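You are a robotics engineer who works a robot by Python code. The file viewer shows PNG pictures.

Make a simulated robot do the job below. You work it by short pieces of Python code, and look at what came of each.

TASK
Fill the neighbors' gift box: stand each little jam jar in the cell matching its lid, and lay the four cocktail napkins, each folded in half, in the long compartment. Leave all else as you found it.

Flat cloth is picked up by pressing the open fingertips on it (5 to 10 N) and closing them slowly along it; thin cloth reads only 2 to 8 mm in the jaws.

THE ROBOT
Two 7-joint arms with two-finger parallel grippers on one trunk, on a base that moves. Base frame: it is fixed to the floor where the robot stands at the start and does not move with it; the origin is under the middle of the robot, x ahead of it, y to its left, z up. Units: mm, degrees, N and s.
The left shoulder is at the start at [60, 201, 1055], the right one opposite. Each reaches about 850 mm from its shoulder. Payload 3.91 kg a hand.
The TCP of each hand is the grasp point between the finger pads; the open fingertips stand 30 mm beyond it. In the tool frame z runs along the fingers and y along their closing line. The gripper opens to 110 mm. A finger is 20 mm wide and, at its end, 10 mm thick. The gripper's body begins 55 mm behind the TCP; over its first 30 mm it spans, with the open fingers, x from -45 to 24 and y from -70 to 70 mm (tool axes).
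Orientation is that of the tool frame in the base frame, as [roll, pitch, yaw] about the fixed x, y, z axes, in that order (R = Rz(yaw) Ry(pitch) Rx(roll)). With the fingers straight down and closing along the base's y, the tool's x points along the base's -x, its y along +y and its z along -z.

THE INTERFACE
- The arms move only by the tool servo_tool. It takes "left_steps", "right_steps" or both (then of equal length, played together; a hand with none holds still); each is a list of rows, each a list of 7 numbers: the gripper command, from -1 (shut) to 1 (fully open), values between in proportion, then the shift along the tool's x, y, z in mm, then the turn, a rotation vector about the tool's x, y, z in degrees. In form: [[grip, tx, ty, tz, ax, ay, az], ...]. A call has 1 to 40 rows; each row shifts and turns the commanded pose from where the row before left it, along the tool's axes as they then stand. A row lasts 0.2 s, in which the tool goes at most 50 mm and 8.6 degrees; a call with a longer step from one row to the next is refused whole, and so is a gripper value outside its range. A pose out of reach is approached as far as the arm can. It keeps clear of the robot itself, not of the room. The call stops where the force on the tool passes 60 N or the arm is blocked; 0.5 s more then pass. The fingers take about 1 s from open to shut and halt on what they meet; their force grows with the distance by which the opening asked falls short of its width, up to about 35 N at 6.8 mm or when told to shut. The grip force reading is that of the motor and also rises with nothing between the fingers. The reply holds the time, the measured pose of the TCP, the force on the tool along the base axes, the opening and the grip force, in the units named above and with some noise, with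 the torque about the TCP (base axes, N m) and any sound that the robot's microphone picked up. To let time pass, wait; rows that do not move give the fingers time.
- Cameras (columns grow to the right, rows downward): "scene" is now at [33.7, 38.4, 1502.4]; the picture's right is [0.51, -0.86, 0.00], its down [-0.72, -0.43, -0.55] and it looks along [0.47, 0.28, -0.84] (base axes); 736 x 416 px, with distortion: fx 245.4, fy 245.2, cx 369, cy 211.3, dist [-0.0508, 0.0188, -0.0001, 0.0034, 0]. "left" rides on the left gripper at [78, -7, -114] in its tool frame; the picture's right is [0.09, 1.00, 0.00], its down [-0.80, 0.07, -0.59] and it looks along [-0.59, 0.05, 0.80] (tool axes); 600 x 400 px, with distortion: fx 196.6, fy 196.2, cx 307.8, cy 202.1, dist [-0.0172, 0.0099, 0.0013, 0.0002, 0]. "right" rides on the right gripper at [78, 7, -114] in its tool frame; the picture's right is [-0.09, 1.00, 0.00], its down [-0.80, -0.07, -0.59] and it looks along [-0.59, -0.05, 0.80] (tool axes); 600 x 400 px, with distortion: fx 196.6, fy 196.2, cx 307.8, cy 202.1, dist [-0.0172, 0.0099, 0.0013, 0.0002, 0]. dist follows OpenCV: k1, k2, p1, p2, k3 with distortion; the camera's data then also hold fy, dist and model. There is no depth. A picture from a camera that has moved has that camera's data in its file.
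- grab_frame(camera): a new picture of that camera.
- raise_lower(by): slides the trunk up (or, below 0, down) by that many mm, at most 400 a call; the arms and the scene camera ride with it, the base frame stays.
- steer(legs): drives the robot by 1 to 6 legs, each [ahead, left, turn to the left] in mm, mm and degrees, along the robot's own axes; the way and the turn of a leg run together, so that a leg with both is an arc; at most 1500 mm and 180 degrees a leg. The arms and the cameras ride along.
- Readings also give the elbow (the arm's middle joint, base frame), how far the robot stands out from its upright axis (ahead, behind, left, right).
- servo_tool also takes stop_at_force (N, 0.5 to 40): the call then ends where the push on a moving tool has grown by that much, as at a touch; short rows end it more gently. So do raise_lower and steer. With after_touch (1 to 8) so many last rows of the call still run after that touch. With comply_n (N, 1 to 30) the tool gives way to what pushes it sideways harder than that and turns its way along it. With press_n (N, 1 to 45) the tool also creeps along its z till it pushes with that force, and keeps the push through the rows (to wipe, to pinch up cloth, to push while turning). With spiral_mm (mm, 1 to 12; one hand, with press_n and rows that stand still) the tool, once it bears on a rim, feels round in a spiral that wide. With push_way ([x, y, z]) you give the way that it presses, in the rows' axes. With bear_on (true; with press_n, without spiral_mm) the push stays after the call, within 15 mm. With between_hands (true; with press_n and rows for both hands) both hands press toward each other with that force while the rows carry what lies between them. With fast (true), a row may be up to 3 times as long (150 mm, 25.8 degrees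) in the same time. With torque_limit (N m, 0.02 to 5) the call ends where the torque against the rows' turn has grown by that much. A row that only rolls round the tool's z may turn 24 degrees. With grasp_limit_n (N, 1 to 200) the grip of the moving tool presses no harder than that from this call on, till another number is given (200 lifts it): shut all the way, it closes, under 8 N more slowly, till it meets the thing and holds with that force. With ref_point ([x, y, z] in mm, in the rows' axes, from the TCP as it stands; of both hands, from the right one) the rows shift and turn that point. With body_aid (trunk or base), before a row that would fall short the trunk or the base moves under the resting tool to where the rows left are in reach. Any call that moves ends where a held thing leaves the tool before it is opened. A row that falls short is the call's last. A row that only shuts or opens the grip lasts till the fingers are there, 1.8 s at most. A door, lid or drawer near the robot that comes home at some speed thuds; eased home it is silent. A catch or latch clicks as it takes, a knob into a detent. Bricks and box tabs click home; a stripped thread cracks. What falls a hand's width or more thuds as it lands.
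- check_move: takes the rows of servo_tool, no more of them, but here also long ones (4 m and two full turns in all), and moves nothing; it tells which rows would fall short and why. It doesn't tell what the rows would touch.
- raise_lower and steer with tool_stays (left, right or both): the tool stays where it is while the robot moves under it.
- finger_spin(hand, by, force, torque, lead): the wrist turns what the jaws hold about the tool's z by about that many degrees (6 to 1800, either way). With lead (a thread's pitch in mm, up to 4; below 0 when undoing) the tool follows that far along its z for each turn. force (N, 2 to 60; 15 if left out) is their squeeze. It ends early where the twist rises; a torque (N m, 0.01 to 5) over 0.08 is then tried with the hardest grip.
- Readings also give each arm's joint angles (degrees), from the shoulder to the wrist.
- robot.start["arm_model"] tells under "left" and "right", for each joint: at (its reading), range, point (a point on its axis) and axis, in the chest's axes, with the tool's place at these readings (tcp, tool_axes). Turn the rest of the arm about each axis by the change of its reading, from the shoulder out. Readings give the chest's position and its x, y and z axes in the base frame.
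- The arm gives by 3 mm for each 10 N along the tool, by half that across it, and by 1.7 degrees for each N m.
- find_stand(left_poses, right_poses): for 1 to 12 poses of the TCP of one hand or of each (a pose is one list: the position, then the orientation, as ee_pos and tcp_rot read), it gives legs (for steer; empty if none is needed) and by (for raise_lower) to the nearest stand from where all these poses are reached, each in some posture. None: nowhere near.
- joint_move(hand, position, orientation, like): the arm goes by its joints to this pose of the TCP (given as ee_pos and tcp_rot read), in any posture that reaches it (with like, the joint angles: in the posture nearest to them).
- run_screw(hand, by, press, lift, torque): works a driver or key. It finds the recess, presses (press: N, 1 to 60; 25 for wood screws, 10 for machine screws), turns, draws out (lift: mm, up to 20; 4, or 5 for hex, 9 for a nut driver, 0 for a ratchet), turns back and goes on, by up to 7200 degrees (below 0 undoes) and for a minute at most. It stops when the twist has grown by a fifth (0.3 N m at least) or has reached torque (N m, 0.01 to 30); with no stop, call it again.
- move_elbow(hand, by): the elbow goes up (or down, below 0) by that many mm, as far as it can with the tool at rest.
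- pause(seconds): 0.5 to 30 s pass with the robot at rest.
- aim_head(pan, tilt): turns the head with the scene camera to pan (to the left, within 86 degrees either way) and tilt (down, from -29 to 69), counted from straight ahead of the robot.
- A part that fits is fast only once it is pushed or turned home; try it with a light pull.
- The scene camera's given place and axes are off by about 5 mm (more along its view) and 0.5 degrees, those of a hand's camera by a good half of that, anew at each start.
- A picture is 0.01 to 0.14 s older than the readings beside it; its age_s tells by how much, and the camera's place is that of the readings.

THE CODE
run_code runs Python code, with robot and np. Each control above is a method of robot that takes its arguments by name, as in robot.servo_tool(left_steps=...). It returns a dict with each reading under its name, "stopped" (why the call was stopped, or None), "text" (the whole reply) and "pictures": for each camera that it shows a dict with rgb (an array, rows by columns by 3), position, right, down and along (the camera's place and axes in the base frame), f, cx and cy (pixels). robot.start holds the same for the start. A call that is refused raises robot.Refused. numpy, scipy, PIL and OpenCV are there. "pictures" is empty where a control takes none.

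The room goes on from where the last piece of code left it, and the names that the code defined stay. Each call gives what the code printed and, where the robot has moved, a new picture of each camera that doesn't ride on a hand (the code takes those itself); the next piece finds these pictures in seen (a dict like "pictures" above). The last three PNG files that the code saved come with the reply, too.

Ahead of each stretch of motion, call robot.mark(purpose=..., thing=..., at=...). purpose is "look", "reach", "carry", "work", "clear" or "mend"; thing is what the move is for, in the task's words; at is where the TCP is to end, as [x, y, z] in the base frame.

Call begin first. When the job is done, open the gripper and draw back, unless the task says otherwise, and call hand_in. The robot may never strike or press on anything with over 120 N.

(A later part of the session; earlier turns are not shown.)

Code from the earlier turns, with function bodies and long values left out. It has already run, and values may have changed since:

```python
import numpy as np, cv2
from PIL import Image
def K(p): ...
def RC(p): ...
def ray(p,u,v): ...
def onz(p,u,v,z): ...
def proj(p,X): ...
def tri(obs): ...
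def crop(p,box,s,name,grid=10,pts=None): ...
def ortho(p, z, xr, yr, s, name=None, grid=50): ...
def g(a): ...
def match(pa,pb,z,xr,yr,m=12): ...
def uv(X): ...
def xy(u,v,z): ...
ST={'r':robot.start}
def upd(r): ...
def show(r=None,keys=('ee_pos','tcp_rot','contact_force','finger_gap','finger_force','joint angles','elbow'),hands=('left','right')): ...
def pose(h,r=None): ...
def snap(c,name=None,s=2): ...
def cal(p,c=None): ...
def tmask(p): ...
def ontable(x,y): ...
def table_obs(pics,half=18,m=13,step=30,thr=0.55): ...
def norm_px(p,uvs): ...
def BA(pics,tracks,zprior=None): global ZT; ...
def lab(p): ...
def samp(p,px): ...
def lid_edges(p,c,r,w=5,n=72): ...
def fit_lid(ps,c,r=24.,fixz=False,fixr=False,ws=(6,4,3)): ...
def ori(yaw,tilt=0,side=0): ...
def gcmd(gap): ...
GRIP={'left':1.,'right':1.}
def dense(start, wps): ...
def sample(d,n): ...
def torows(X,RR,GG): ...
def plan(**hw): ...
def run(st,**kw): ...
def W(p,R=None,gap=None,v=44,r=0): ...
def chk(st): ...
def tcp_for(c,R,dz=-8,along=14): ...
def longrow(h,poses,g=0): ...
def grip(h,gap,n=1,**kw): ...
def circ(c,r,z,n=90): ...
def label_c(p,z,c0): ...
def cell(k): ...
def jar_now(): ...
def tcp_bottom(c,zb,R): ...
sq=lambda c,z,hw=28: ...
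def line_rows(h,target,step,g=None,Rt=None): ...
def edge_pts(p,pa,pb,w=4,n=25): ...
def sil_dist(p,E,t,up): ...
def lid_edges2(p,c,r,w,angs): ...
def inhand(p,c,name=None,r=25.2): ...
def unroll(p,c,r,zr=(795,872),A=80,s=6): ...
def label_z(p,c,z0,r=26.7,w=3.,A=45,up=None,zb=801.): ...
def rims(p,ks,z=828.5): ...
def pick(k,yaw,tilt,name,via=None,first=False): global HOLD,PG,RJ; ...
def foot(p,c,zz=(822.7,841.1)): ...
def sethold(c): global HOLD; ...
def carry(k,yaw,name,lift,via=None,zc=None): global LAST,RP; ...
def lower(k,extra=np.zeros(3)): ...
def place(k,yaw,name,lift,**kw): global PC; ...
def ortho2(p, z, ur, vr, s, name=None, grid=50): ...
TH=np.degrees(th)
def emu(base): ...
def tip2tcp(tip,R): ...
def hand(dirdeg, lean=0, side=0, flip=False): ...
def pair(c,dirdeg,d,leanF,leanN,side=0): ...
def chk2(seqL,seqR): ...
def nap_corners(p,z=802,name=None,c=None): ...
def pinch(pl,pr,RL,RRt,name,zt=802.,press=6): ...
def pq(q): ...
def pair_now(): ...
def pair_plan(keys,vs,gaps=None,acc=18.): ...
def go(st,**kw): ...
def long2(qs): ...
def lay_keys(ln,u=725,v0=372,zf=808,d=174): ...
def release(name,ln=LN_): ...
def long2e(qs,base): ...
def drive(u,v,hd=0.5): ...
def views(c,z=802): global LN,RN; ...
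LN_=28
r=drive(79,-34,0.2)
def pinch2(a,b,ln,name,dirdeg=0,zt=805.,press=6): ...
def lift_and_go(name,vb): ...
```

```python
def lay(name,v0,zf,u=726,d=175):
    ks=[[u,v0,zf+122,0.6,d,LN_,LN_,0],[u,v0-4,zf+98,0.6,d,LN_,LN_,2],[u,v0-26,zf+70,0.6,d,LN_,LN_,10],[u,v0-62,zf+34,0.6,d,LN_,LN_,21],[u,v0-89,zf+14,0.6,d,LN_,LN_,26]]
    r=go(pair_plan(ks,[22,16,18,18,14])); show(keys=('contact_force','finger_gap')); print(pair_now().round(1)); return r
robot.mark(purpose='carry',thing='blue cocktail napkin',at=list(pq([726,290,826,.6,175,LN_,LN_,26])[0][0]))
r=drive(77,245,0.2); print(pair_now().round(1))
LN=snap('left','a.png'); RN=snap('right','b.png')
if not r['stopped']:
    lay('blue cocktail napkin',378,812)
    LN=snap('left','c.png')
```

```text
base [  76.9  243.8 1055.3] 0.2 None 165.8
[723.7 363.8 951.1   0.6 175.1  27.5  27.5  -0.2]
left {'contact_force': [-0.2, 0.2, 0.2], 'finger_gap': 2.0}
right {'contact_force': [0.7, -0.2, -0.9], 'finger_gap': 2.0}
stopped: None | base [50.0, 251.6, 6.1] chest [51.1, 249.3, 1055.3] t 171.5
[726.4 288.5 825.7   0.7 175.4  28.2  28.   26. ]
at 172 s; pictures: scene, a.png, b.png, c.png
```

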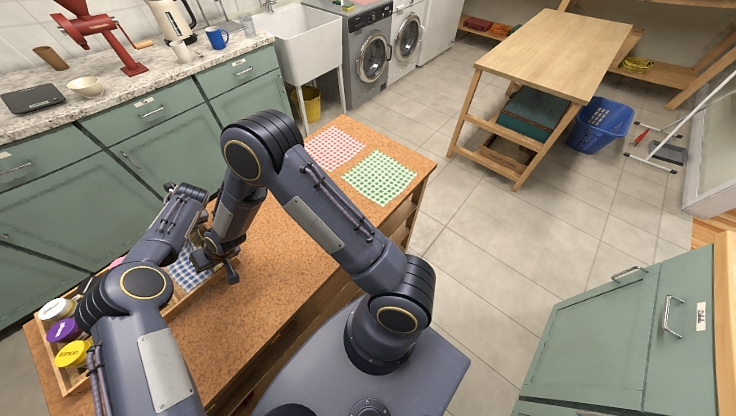

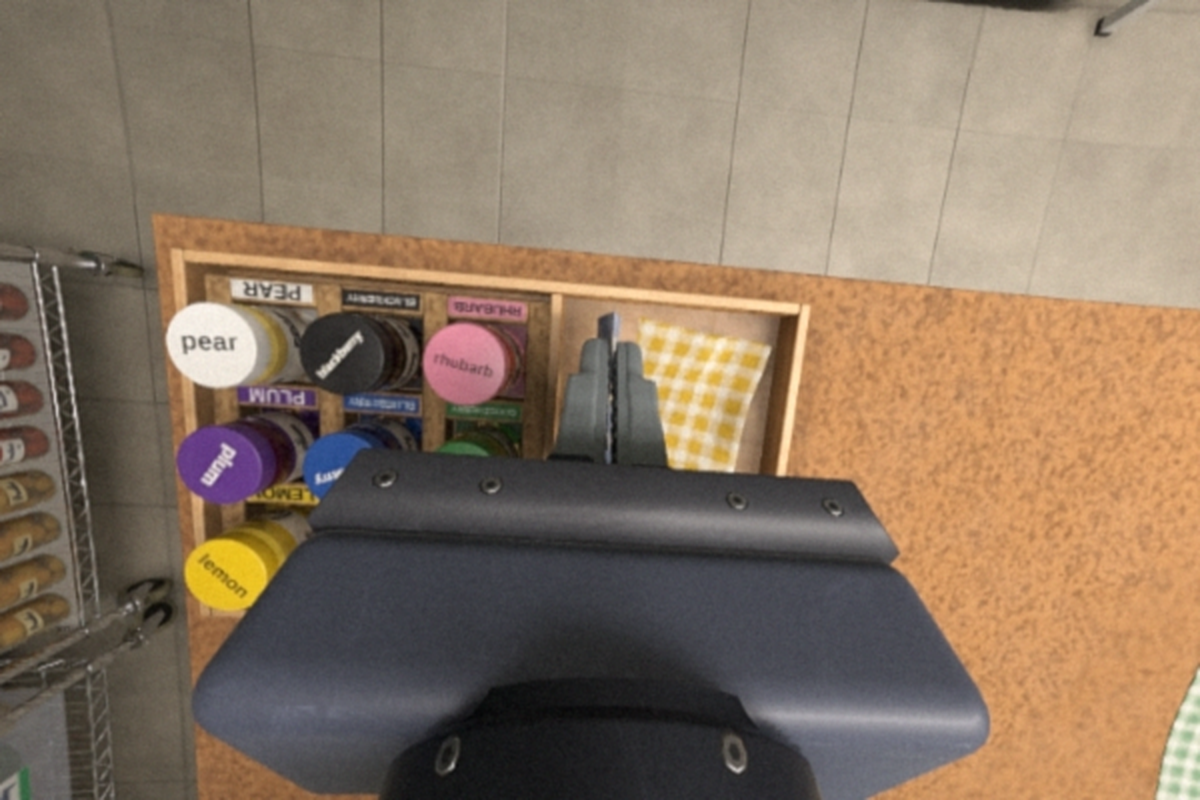

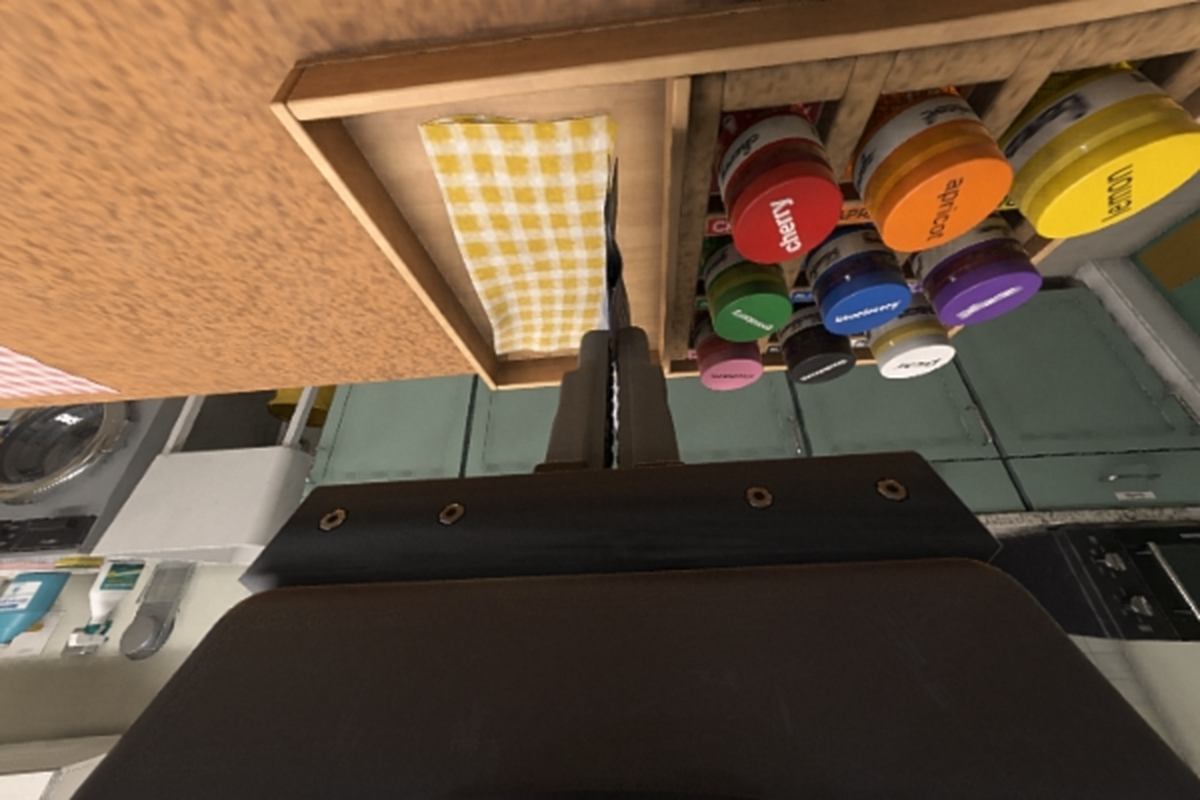

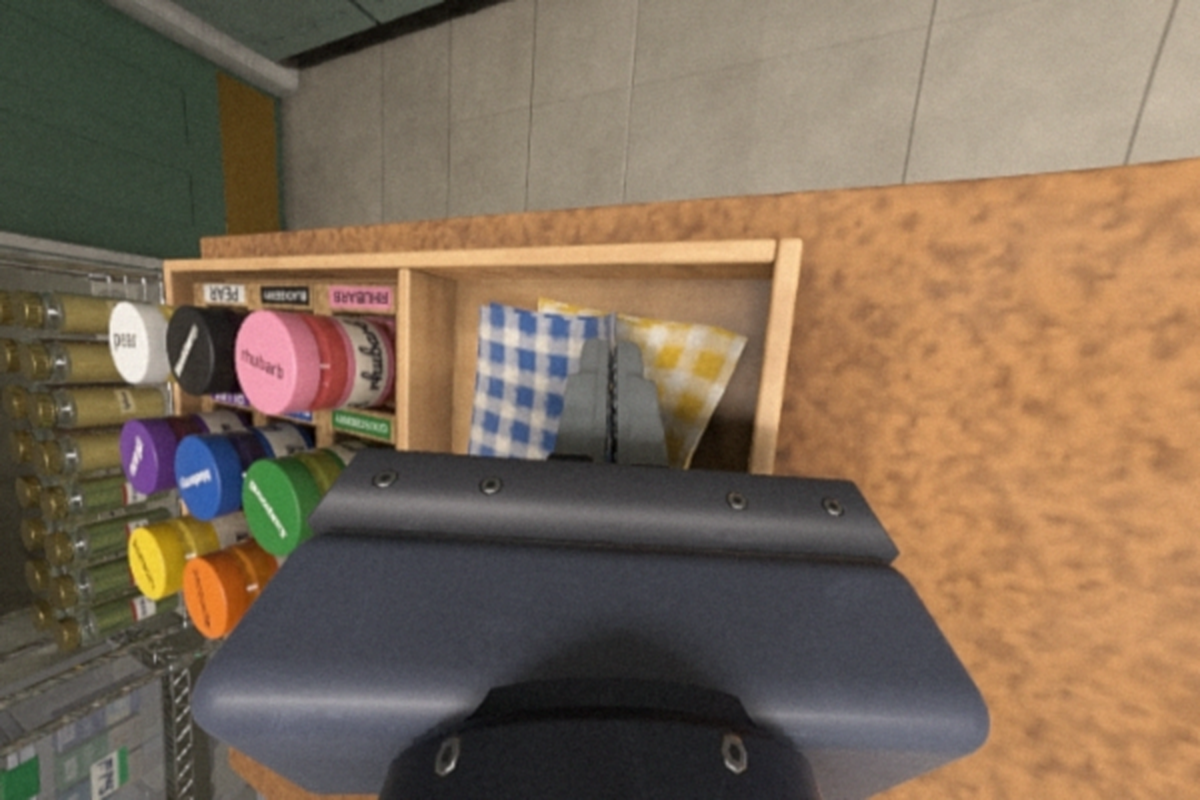

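```python
def boxviews(z=814):
    global LN,RN
    LN=snap('left','a.png'); RN=snap('right','b.png'); o=[]
    for p in (LN,RN):
        ortho2(p,z,(590,880),(200,420),3.2,'c.png',grid=20); o.append(np.array(Image.open('c.png')))
    Image.fromarray(np.hstack(o)).save('c.png')
release('blue cocktail napkin',LN_); show(keys=('ee_pos','contact_force','finger_gap')); print(pair_now().round(1)); boxviews()
# where to stand for the green napkin
for vb in (-345,-250,-200,-150):
  for ln in (28,22):
    print(vb,ln,[long2e([[620,-347,905,0,d,28,28,0],[499,-347,850,0,d,ln,ln,0],[499,-347,803,0,d,ln,ln,0],[510,-345,895,0,d,ln,ln,0],[640,vb-20,950,0,d,28,28,0],[726,vb+120,955,0,d,28,28,0]],(80,vb,0.3))[:200] for d in(176,)])
```

```text
left {'ee_pos': [757.7, 333.7, 946.7], 'contact_force': [-0.3, 0.0, -0.3], 'finger_gap': 42.9}
right {'ee_pos': [583.7, 308.3, 946.9], 'contact_force': [-0.1, 0.0, -1.0], 'finger_gap': 42.9}
stopped: None | base [50.0, 251.6, 6.1] chest [50.9, 249.5, 1056.1] t 174.9
[714.9 252.6 920.6   2.2 175.8  28.2  28.3   8. ]
-345 28 ['every row is in reach']
-345 22 ['every row is in reach']
-250 28 ['every row is in reach']
-250 22 ['every row is in reach']
-200 28 ['every row is in reach']
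-200 22 ['every row is in reach']
-150 28 ['every row is in reach']
-150 22 ['every row is in reach']
at 175 s; pictures: scene, a.png, b.png, c.png
```

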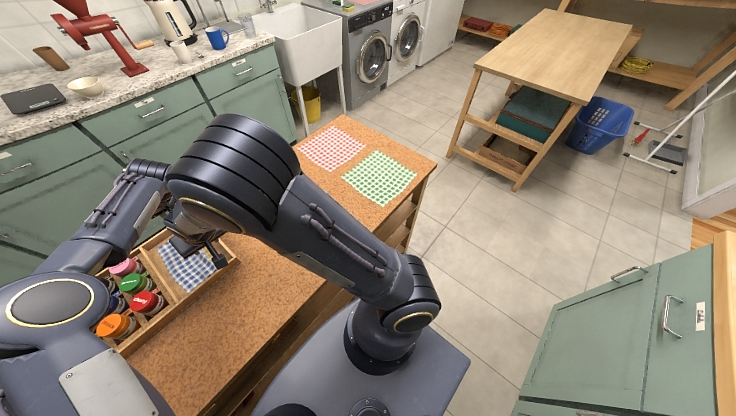

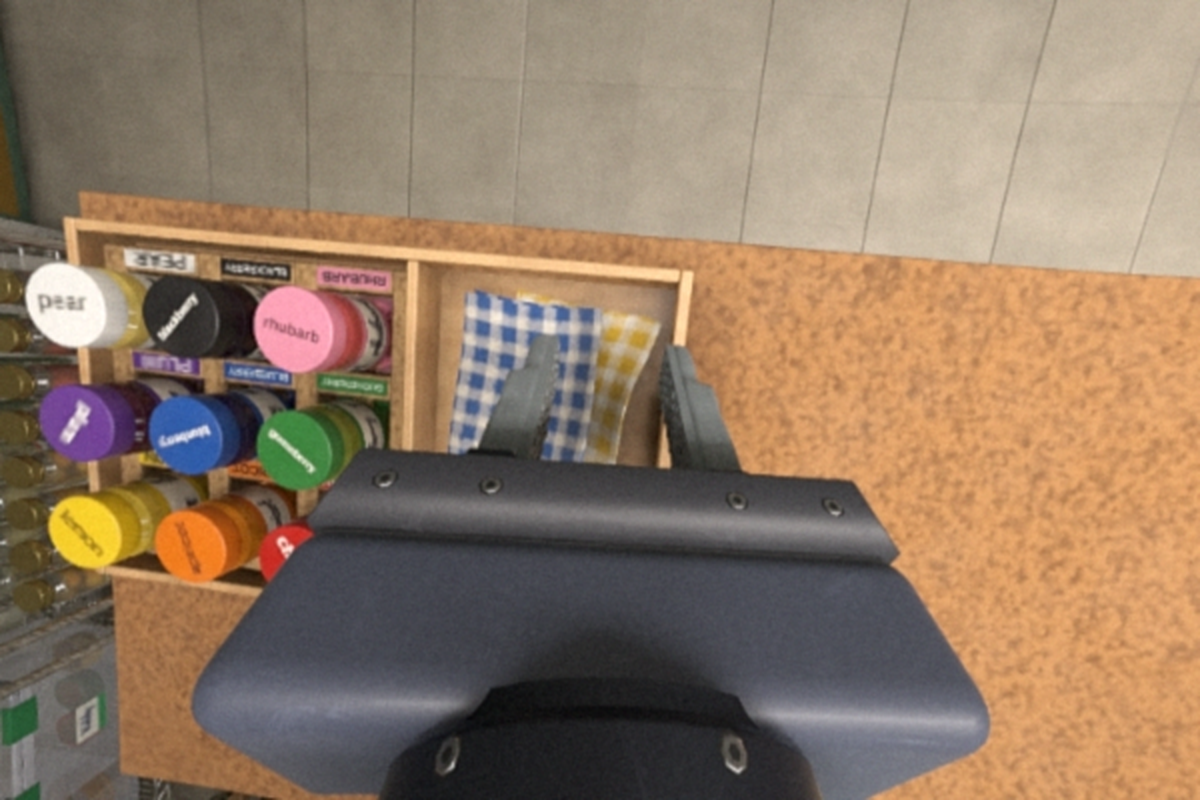

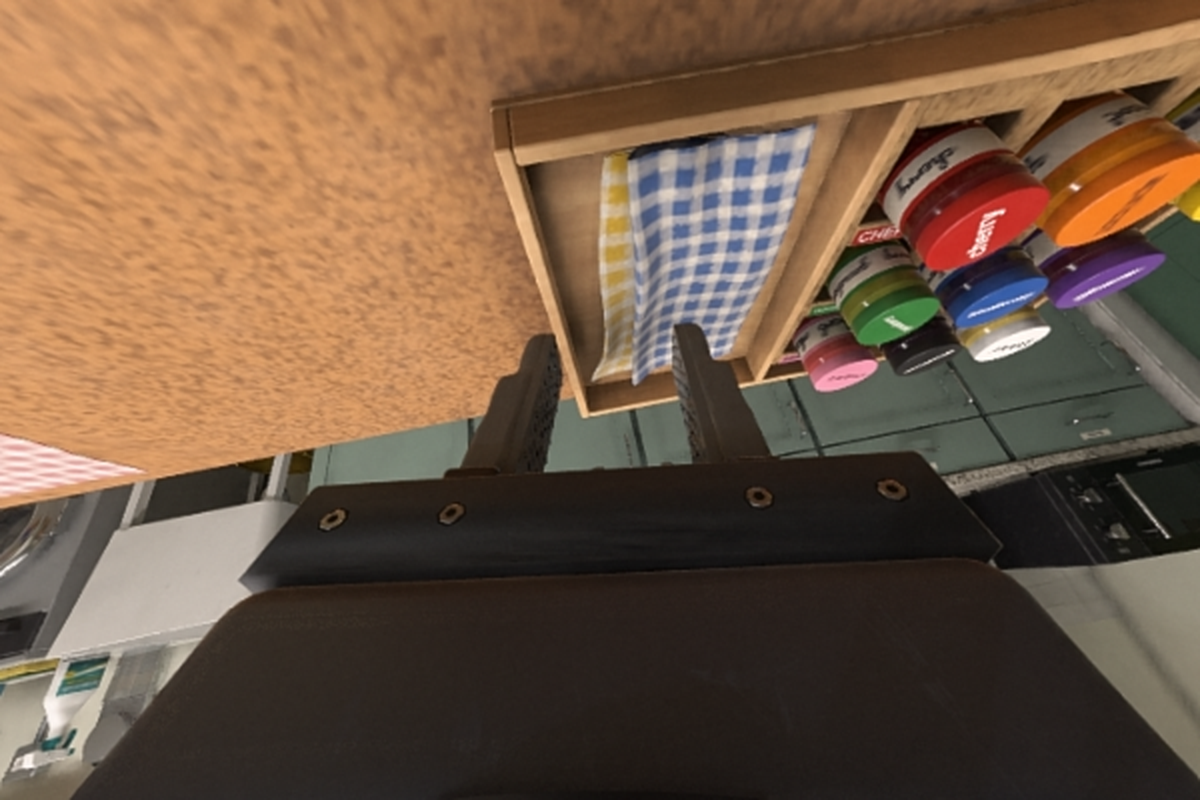

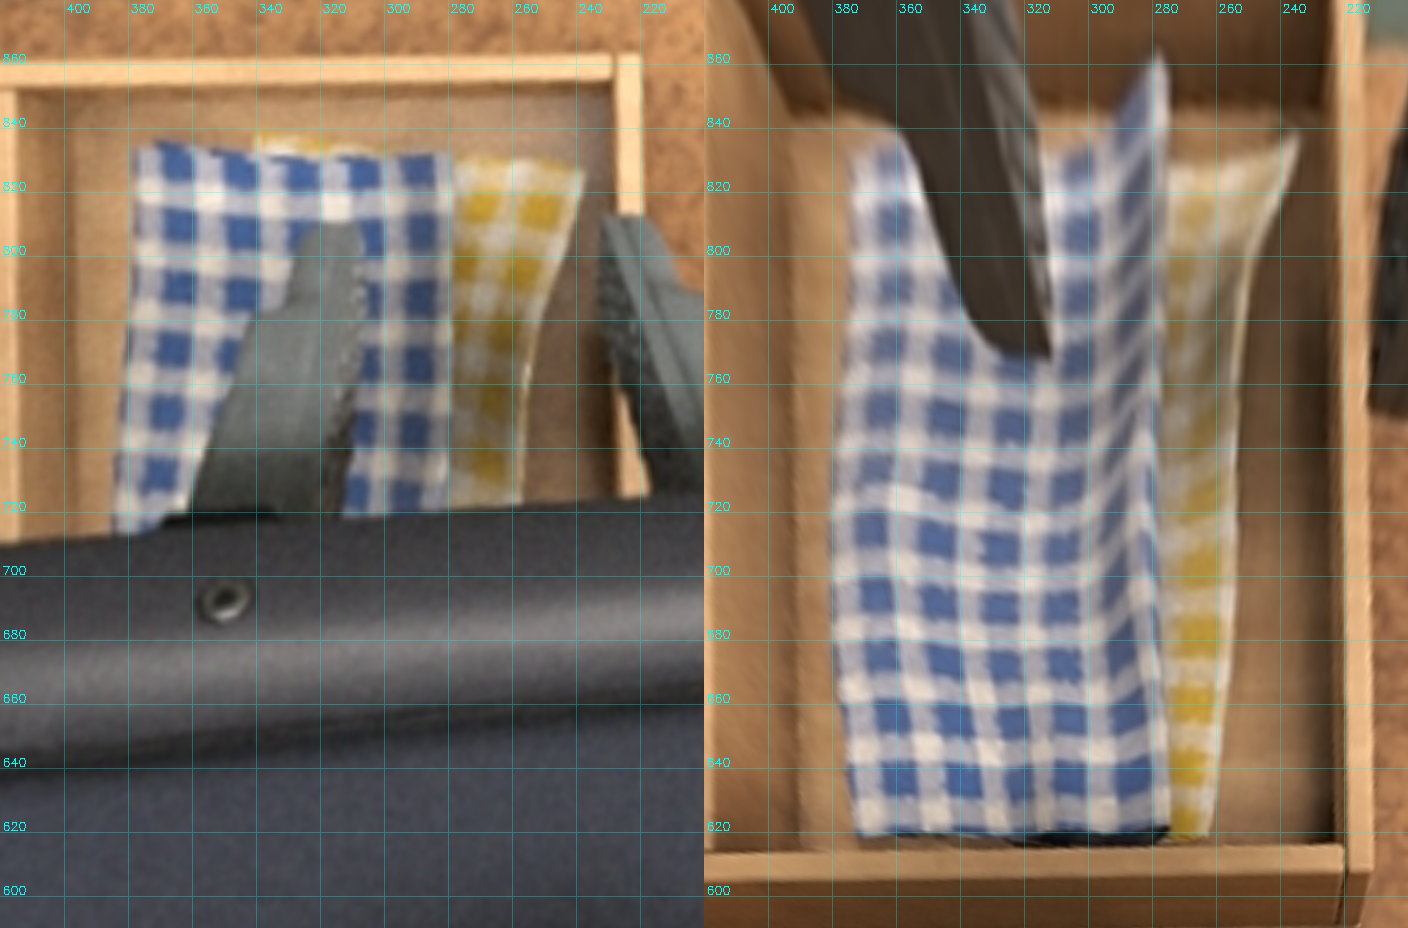

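```python
LG=22
robot.mark(purpose='reach',thing='green cocktail napkin',at=list(pq([498,-345,807,0,176,LG,LG,0])[0][0]))
r=drive(81,-280,0.4); print(pair_now().round(1))
if not r['stopped']:
    go(pair_plan([[580,-325,895,0.5,176,24,24,2],[498,-345,850,0,176,LG,LG,0]],[42,34])); show()
    views((498,-345))
```

```text
base [  81.7 -274.7 1056.1] 0.39 None 178.0
[ 718.8 -262.3  920.9    2.3  175.6   28.1   28.2    8. ]
left {'ee_pos': [608.1, -282.8, 878.2], 'tcp_rot': [-180.0, -22.1, 6.2], 'contact_force': [-0.3, 0.0, 0.0], 'finger_gap': 42.9, 'finger_force': 0.0, 'joint angles': [-21.7, 59.0, 21.0, 92.4, -72.9, 48.5, -92.7], 'elbow': [417.0, -69.0, 1256.0]}
right {'ee_pos': [432.5, -302.1, 877.5], 'tcp_rot': [179.7, 22.1, -173.9], 'contact_force': [0.0, 0.0, -0.6], 'finger_gap': 42.9, 'finger_force': 0.0, 'joint angles': [-73.1, 44.7, -43.2, 140.5, 8.2, -1.6, 28.9], 'elbow': [243.9, -320.0, 1360.0]}
stopped: None | base [106.0, -265.0, 6.8] chest [109.3, -265.2, 1056.0] t 180.2
[ 574.8 -345.4  878.2] [ 398.2 -346.1  877.5]
at 180 s; pictures: scene, a.png
```

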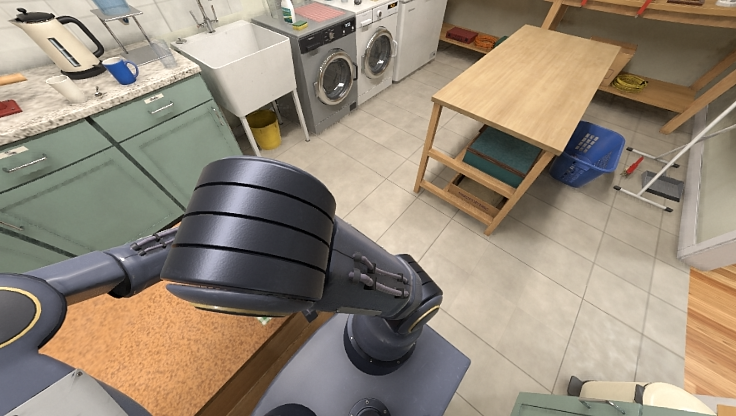

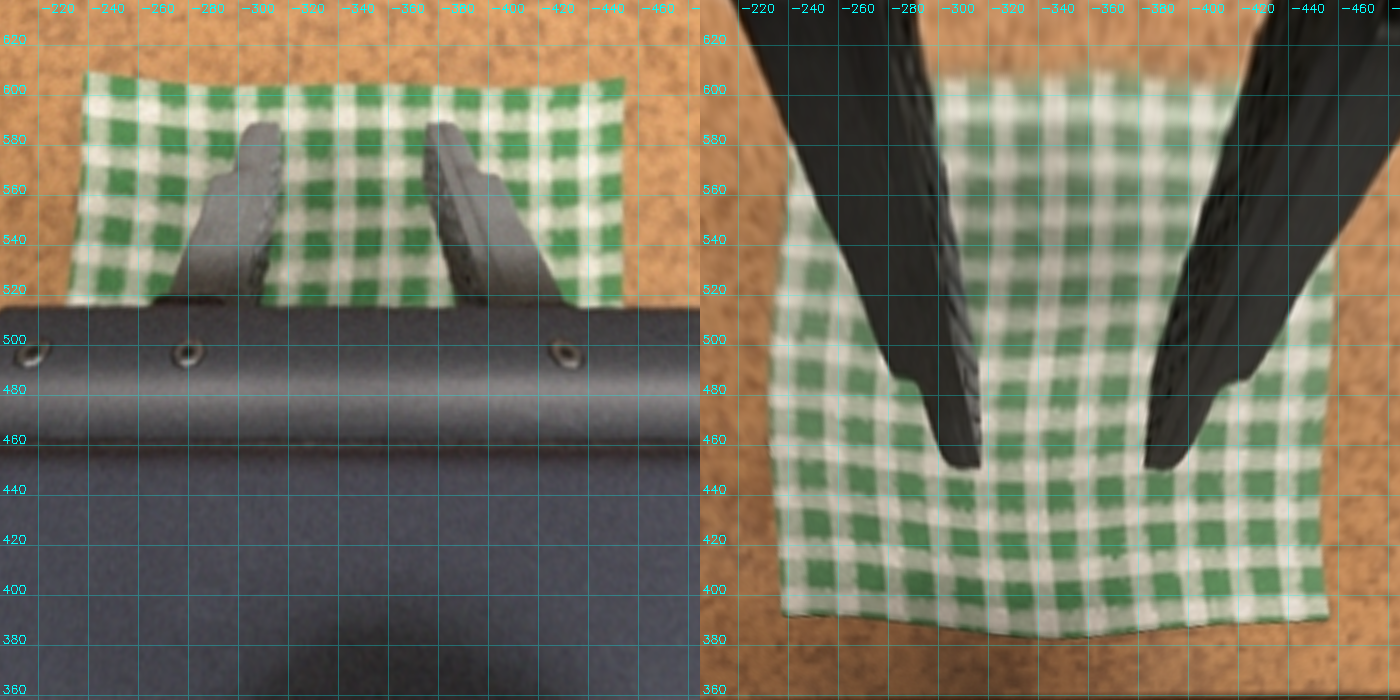

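```python
pinch2((583,-345.7),(408,-345.4),LG,'green cocktail napkin',zt=804.3); show(keys=('joint angles',))
LN=snap('left','a.png'); RN=snap('right','b.png')
```

```text
[ 495.6 -345.4  806.9   -0.   174.    21.9   21.7   -0.1] [-0.5, 0.0, -0.1] [-0.2, 0.1, -0.6]
left {'ee_pos': [606.1, -283.3, 832.2], 'contact_force': [-0.7, -0.2, 3.9], 'finger_gap': 2.0, 'finger_force': 30.7}
right {'ee_pos': [432.7, -300.9, 832.8], 'contact_force': [-0.8, -0.8, 5.2], 'finger_gap': 0.0, 'finger_force': 18.0}
stopped: None | base [106.0, -265.0, 6.8] chest [108.5, -265.2, 1056.1] t 191.0
[ 496.8 -345.4  804.6   -0.2  174.4   21.9   21.7   -0.1]
left {'joint angles': [-22.3, 64.1, 17.3, 92.3, -77.5, 43.9, -87.8]}
right {'joint angles': [-64.5, 54.1, -34.9, 139.4, 9.2, -11.3, 30.4]}
stopped: None | base [106.0, -265.0, 6.8] chest [108.5, -265.2, 1056.1] t 191.0
at 191 s; pictures: scene, a.png, b.png
```

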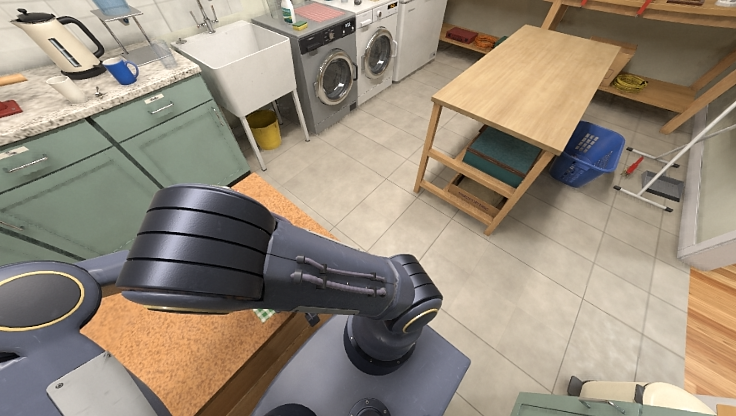

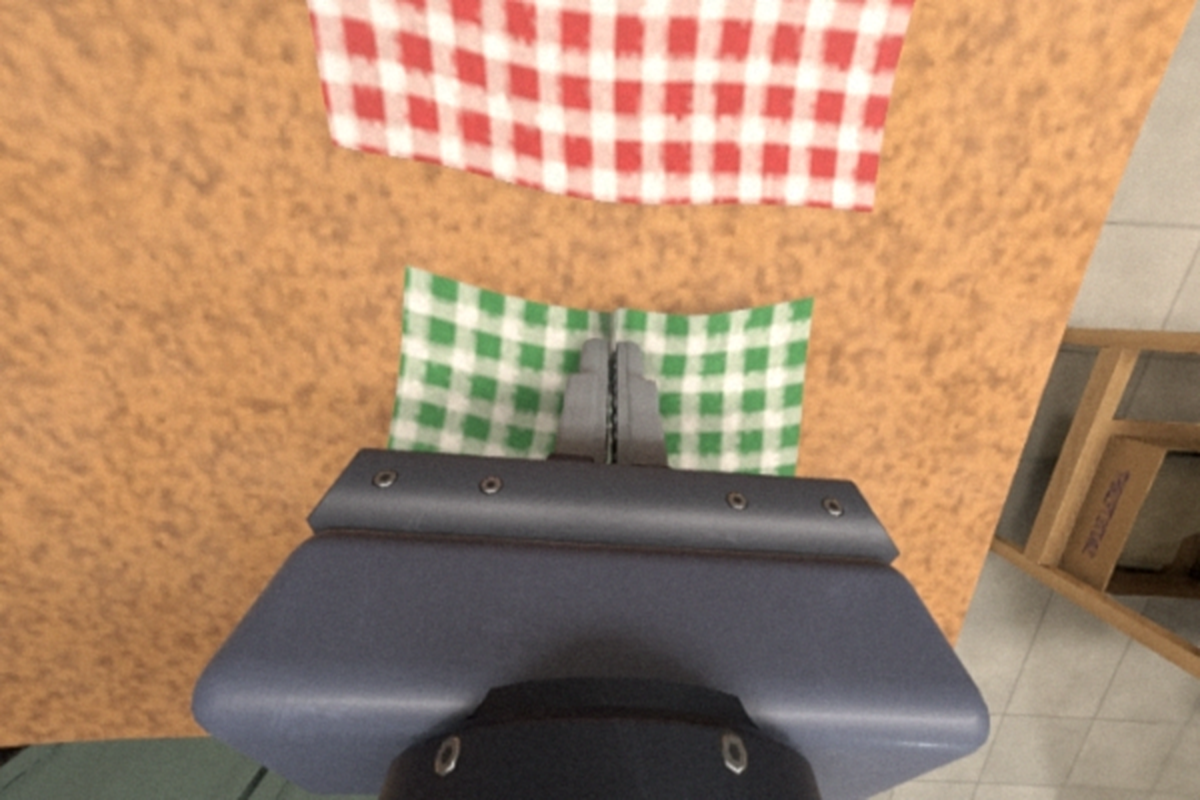

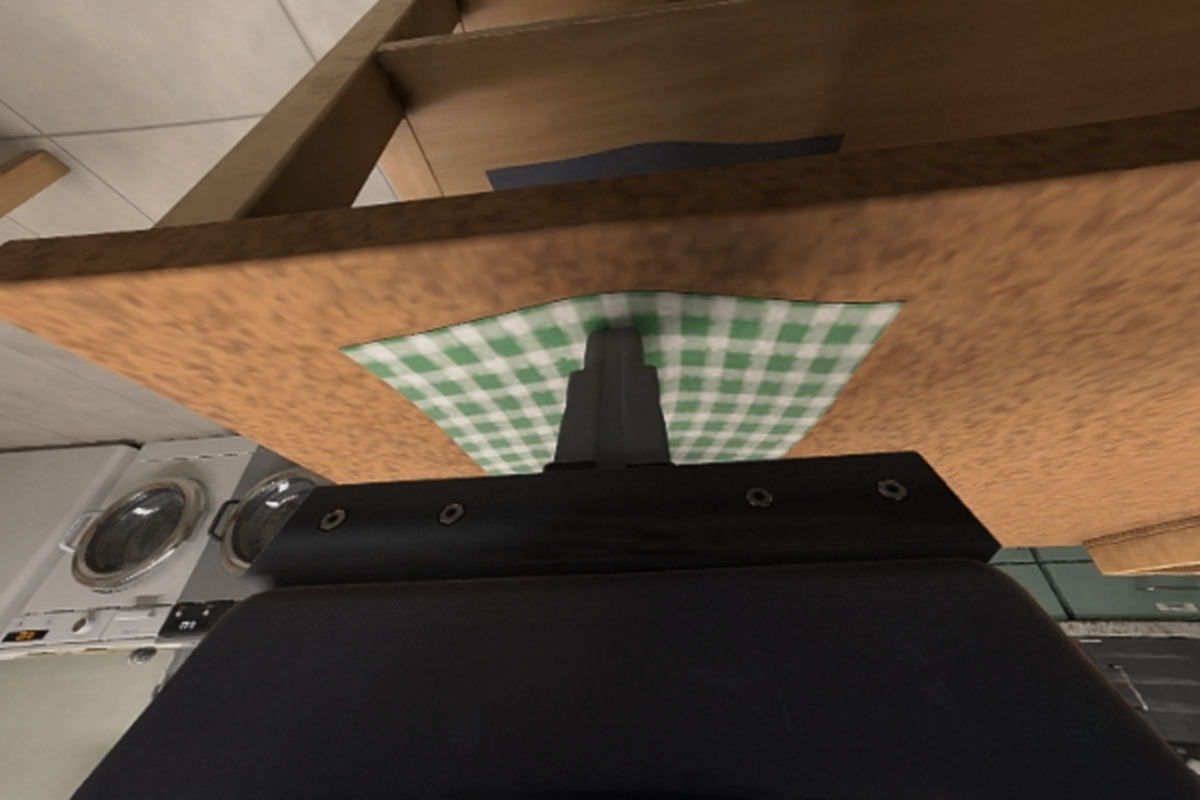

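```python
nap_corners(RN,802,'a.png',(498,-345)); print(uv(pose('right')[0]+pose('right')[1].apply([0,0,30])))
print(ST['r']['text'])
```

```text
[ 409.6 -345.   804.9]
clock: 191.0
left_ee_pos: [606.1, -283.3, 832.2]
left_tcp_rot: [180.0, -21.9, 6.1]
left_contact_force: [-0.7, -0.2, 3.9]
left_mean force: [-1.61, 0.11, 5.68]
left_moment: [-0.02, -0.09, 0.0]
left_finger_gap: 2.0
left_finger_force: 30.7
left_joint angles: [-22.3, 64.1, 17.3, 92.3, -77.5, 43.9, -87.8]
left_elbow: [430.0, -84.0, 1235.0]
right_ee_pos: [432.7, -300.9, 832.8]
right_tcp_rot: [-179.7, 21.7, -173.9]
right_contact_force: [-0.8, -0.8, 5.2]
right_mean force: [-1.47, -0.28, 5.72]
right_moment: [0.1, -0.02, 0.03]
right_finger_gap: 0.0
right_finger_force: 18.0
right_joint angles: [-64.5, 54.1, -34.9, 139.4, 9.2, -11.3, 30.4]
right_elbow: [289.0, -283.0, 1327.0]
left joints allow a turn about the tool's z of: [80.0, -250.0]
right joints allow a turn about the tool's z of: [250.0, -240.0]
trunk travel left (down, up): [-500.0, 90.0]
robot x, y, heading: [106.0, -265.0, 6.8]
stands out: [540.0, 290.0, 290.0, 300.0]
chest position: [108.5, -265.2, 1056.1]
chest axes: [[0.9937, 0.1124, -0.0008], [-0.1124, 0.9937, -0.0001], [0.0008, 0.0002, 1.0]]
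head pan, tilt: [-50.0, 55.0]
stops so far: 1
at 191 s; pictures: a.png
```

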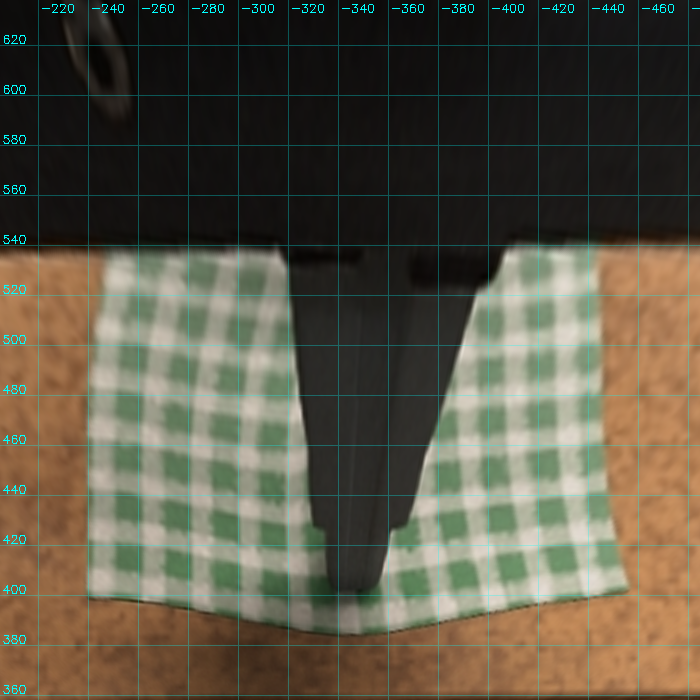

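```python
robot.mark(purpose='mend',thing='green cocktail napkin',at=list(xy(406,-346,832)))
p,R=pose('right'); Rn=hand(TH,14,0,False)
st=plan(right=[W(p+[0,0,9],None,0,v=14),W(tip2tcp(xy(413,-346.3,814),Rn),Rn,46,v=8),W(tip2tcp(xy(413,-346.3,806.5),Rn),Rn,46,v=5)])
print(len(st['right_steps']))
r=go(st)
if r:
    show(hands=['right'])
    rows=[[GRIP['right'],0,0,0,0,0,0]]*6+[[gcmd(x),0,0,0,0,0,0] for x in (42,38,34,30,26,21,16,11,5,0,0)]
    run({'right_steps':rows},press_n=8); show(keys=('ee_pos','contact_force','finger_gap','finger_force')); print(pair_now().round(1))
    LN=snap('left','a.png'); RN=snap('right','b.png')
```

```text
9
right {'ee_pos': [439.5, -301.5, 834.3], 'tcp_rot': [-180.0, 14.2, -174.0], 'contact_force': [-0.2, -0.2, -0.5], 'finger_gap': 46.4, 'finger_force': 0.0, 'joint angles': [-57.6, 49.7, -33.0, 134.8, 5.8, -0.2, 27.2], 'elbow': [312.0, -314.0, 1336.0]}
stopped: None | base [106.0, -265.0, 6.8] chest [108.9, -265.2, 1056.0] t 193.3
left {'ee_pos': [606.1, -283.3, 832.2], 'contact_force': [-2.0, -0.1, 7.1], 'finger_gap': 2.0, 'finger_force': 30.7}
right {'ee_pos': [440.7, -301.4, 832.7], 'contact_force': [-1.1, -2.9, 12.1], 'finger_gap': 2.0, 'finger_force': 35.5}
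stopped: None | base [106.0, -265.0, 6.8] chest [108.5, -265.3, 1056.0] t 199.4
[ 498.9 -346.   804.     0.2  170.2   21.9   14.3   -0.1]
at 201 s; pictures: scene, a.png, b.png
```

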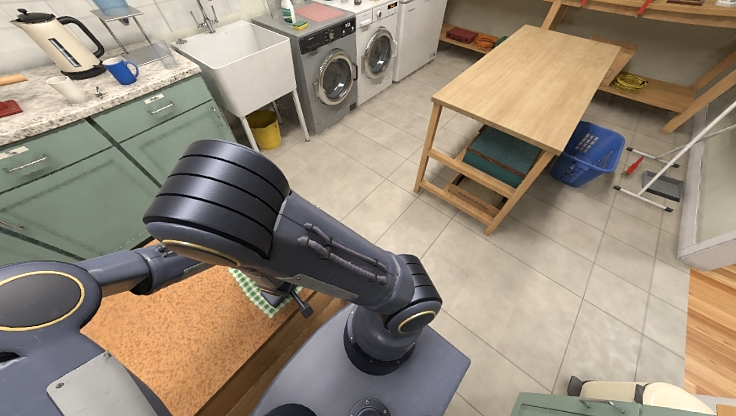

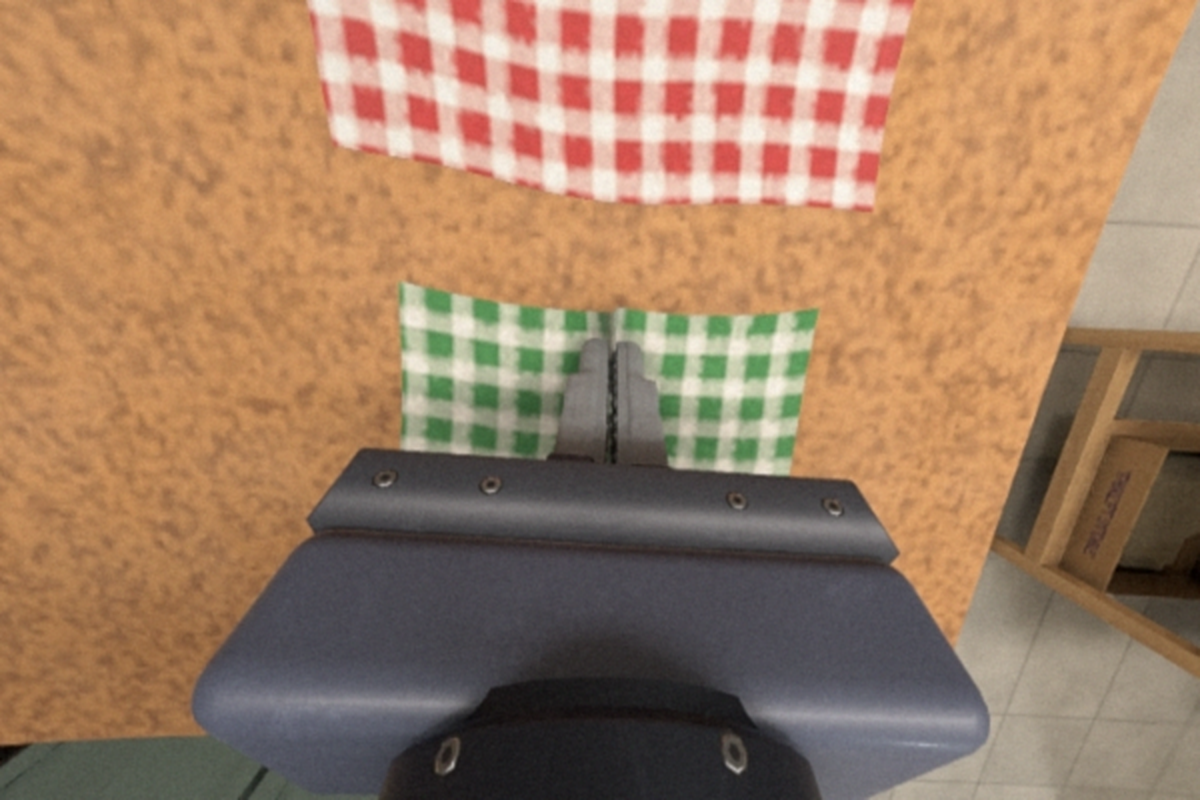

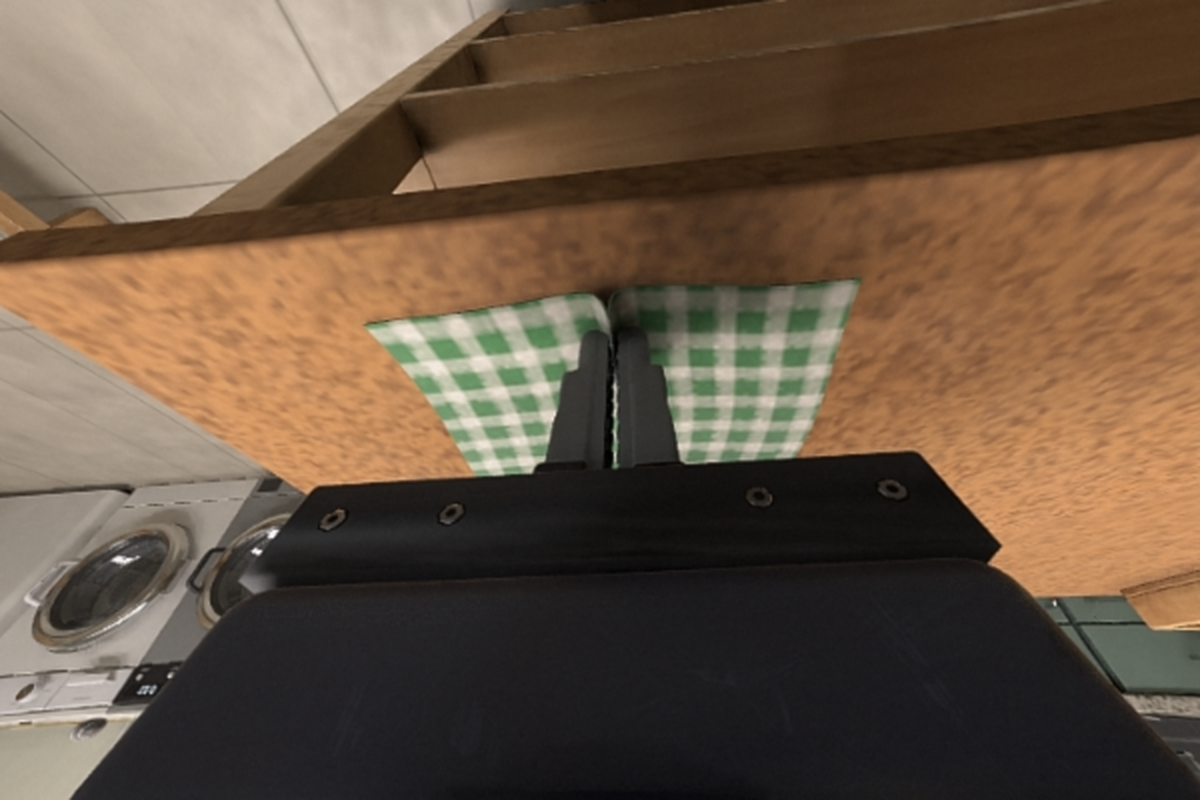

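```python
def lay_keys2(v0,zf,lF,lN,d,u=725,run_=89):
    return [[u,v0,zf+122,0.6,d,lF,lN,0],[u,v0-4,zf+98,0.6,d,lF,lN,2],[u,v0-26,zf+70,0.6,d,lF,lN,10],[u,v0-62,zf+34,0.6,d,lF,lN,21],[u,v0-run_,zf+14,0.6,d,lF,lN,26]]
def chk_lay(base,ks):
    m0=emu((81.7,-274.7,0.39)); m=emu(base); P0=[pq(k) for k in ([510,-340,900,0,170,22,18,0],[620,-260,955,0,170,25,23,0])]; P1=[pq(k) for k in ks]
    return chk2([m0(*p[0]) for p in P0]+[m(*p[0]) for p in P1],[m0(*p[1]) for p in P0]+[m(*p[1]) for p in P1])[:150]
for vb in (230,250):
    for lF,lN in ((25,22),(25,25),(27,25)):
        print(vb,lF,lN,[chk_lay((77,vb,0.2),lay_keys2(364,815,lF,lN,d)+[[725,255,835,0.6,d,lF,lN,26],[713,235,920,2,d,lF,lN,8]]) for d in (170,155)])
```

```text
230 25 22 ['every row is in reach', 'every row is in reach']
230 25 25 ['every row is in reach', 'every row is in reach']
230 27 25 ['every row is in reach', 'every row is in reach']
250 25 22 ['every row is in reach', 'every row is in reach']
250 25 25 ['every row is in reach', 'every row is in reach']
250 27 25 ['every row is in reach', 'every row is in reach']
at 202 s; pictures: scene
```

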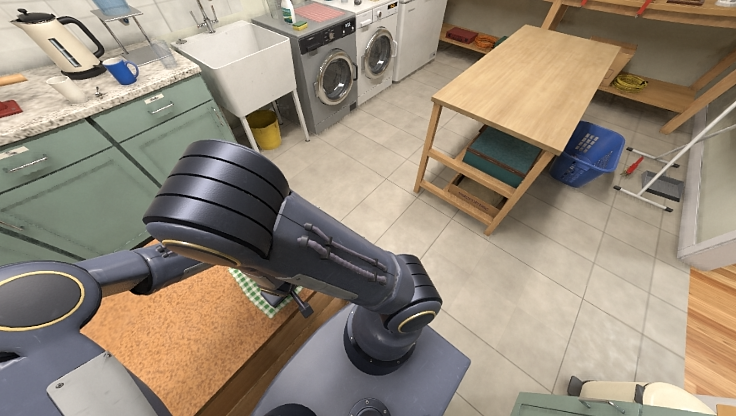

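```python
q=pair_now(); name='green cocktail napkin'
robot.mark(purpose='work',thing=name,at=list(pq([725,-160,955,.6,169,25,22,0])[0][0]))
r=go(pair_plan([[q[0]+6,q[1]+2,905,q[3],169,22.5,16,0],[600,-275,955,0.4,169,24,20,0],[725,-160,957,0.6,169,25,22,0]],[24,40,40]))
show(keys=('ee_pos','contact_force','finger_gap'))
RN=snap('right','a.png')
if r and not r['stopped'] and min(r['left_finger_gap'],r['right_finger_gap'])>1:
    robot.mark(purpose='carry',thing=name,at=list(pq([725,275,829,.6,169,25,22,26])[0][0]))
    r=drive(76,243,0.4); print(pair_now().round(1))
    LN=snap('left','b.png'); RN=snap('right','c.png')
```

```text
left {'ee_pos': [809.9, -76.3, 982.0], 'contact_force': [-0.5, 0.3, -0.4], 'finger_gap': 2.0}
right {'ee_pos': [644.0, -94.7, 983.3], 'contact_force': [0.0, -0.3, -0.6], 'finger_gap': 2.0}
stopped: None | base [106.0, -265.0, 6.8] chest [110.2, -264.3, 1055.6] t 206.3
base [  74.9  237.7 1055.6] 0.73 None 210.1
[718.3 354.8 955.    1.  168.7  24.9  21.8   0.1]
at 212 s; pictures: scene, a.png, b.png, c.png
```

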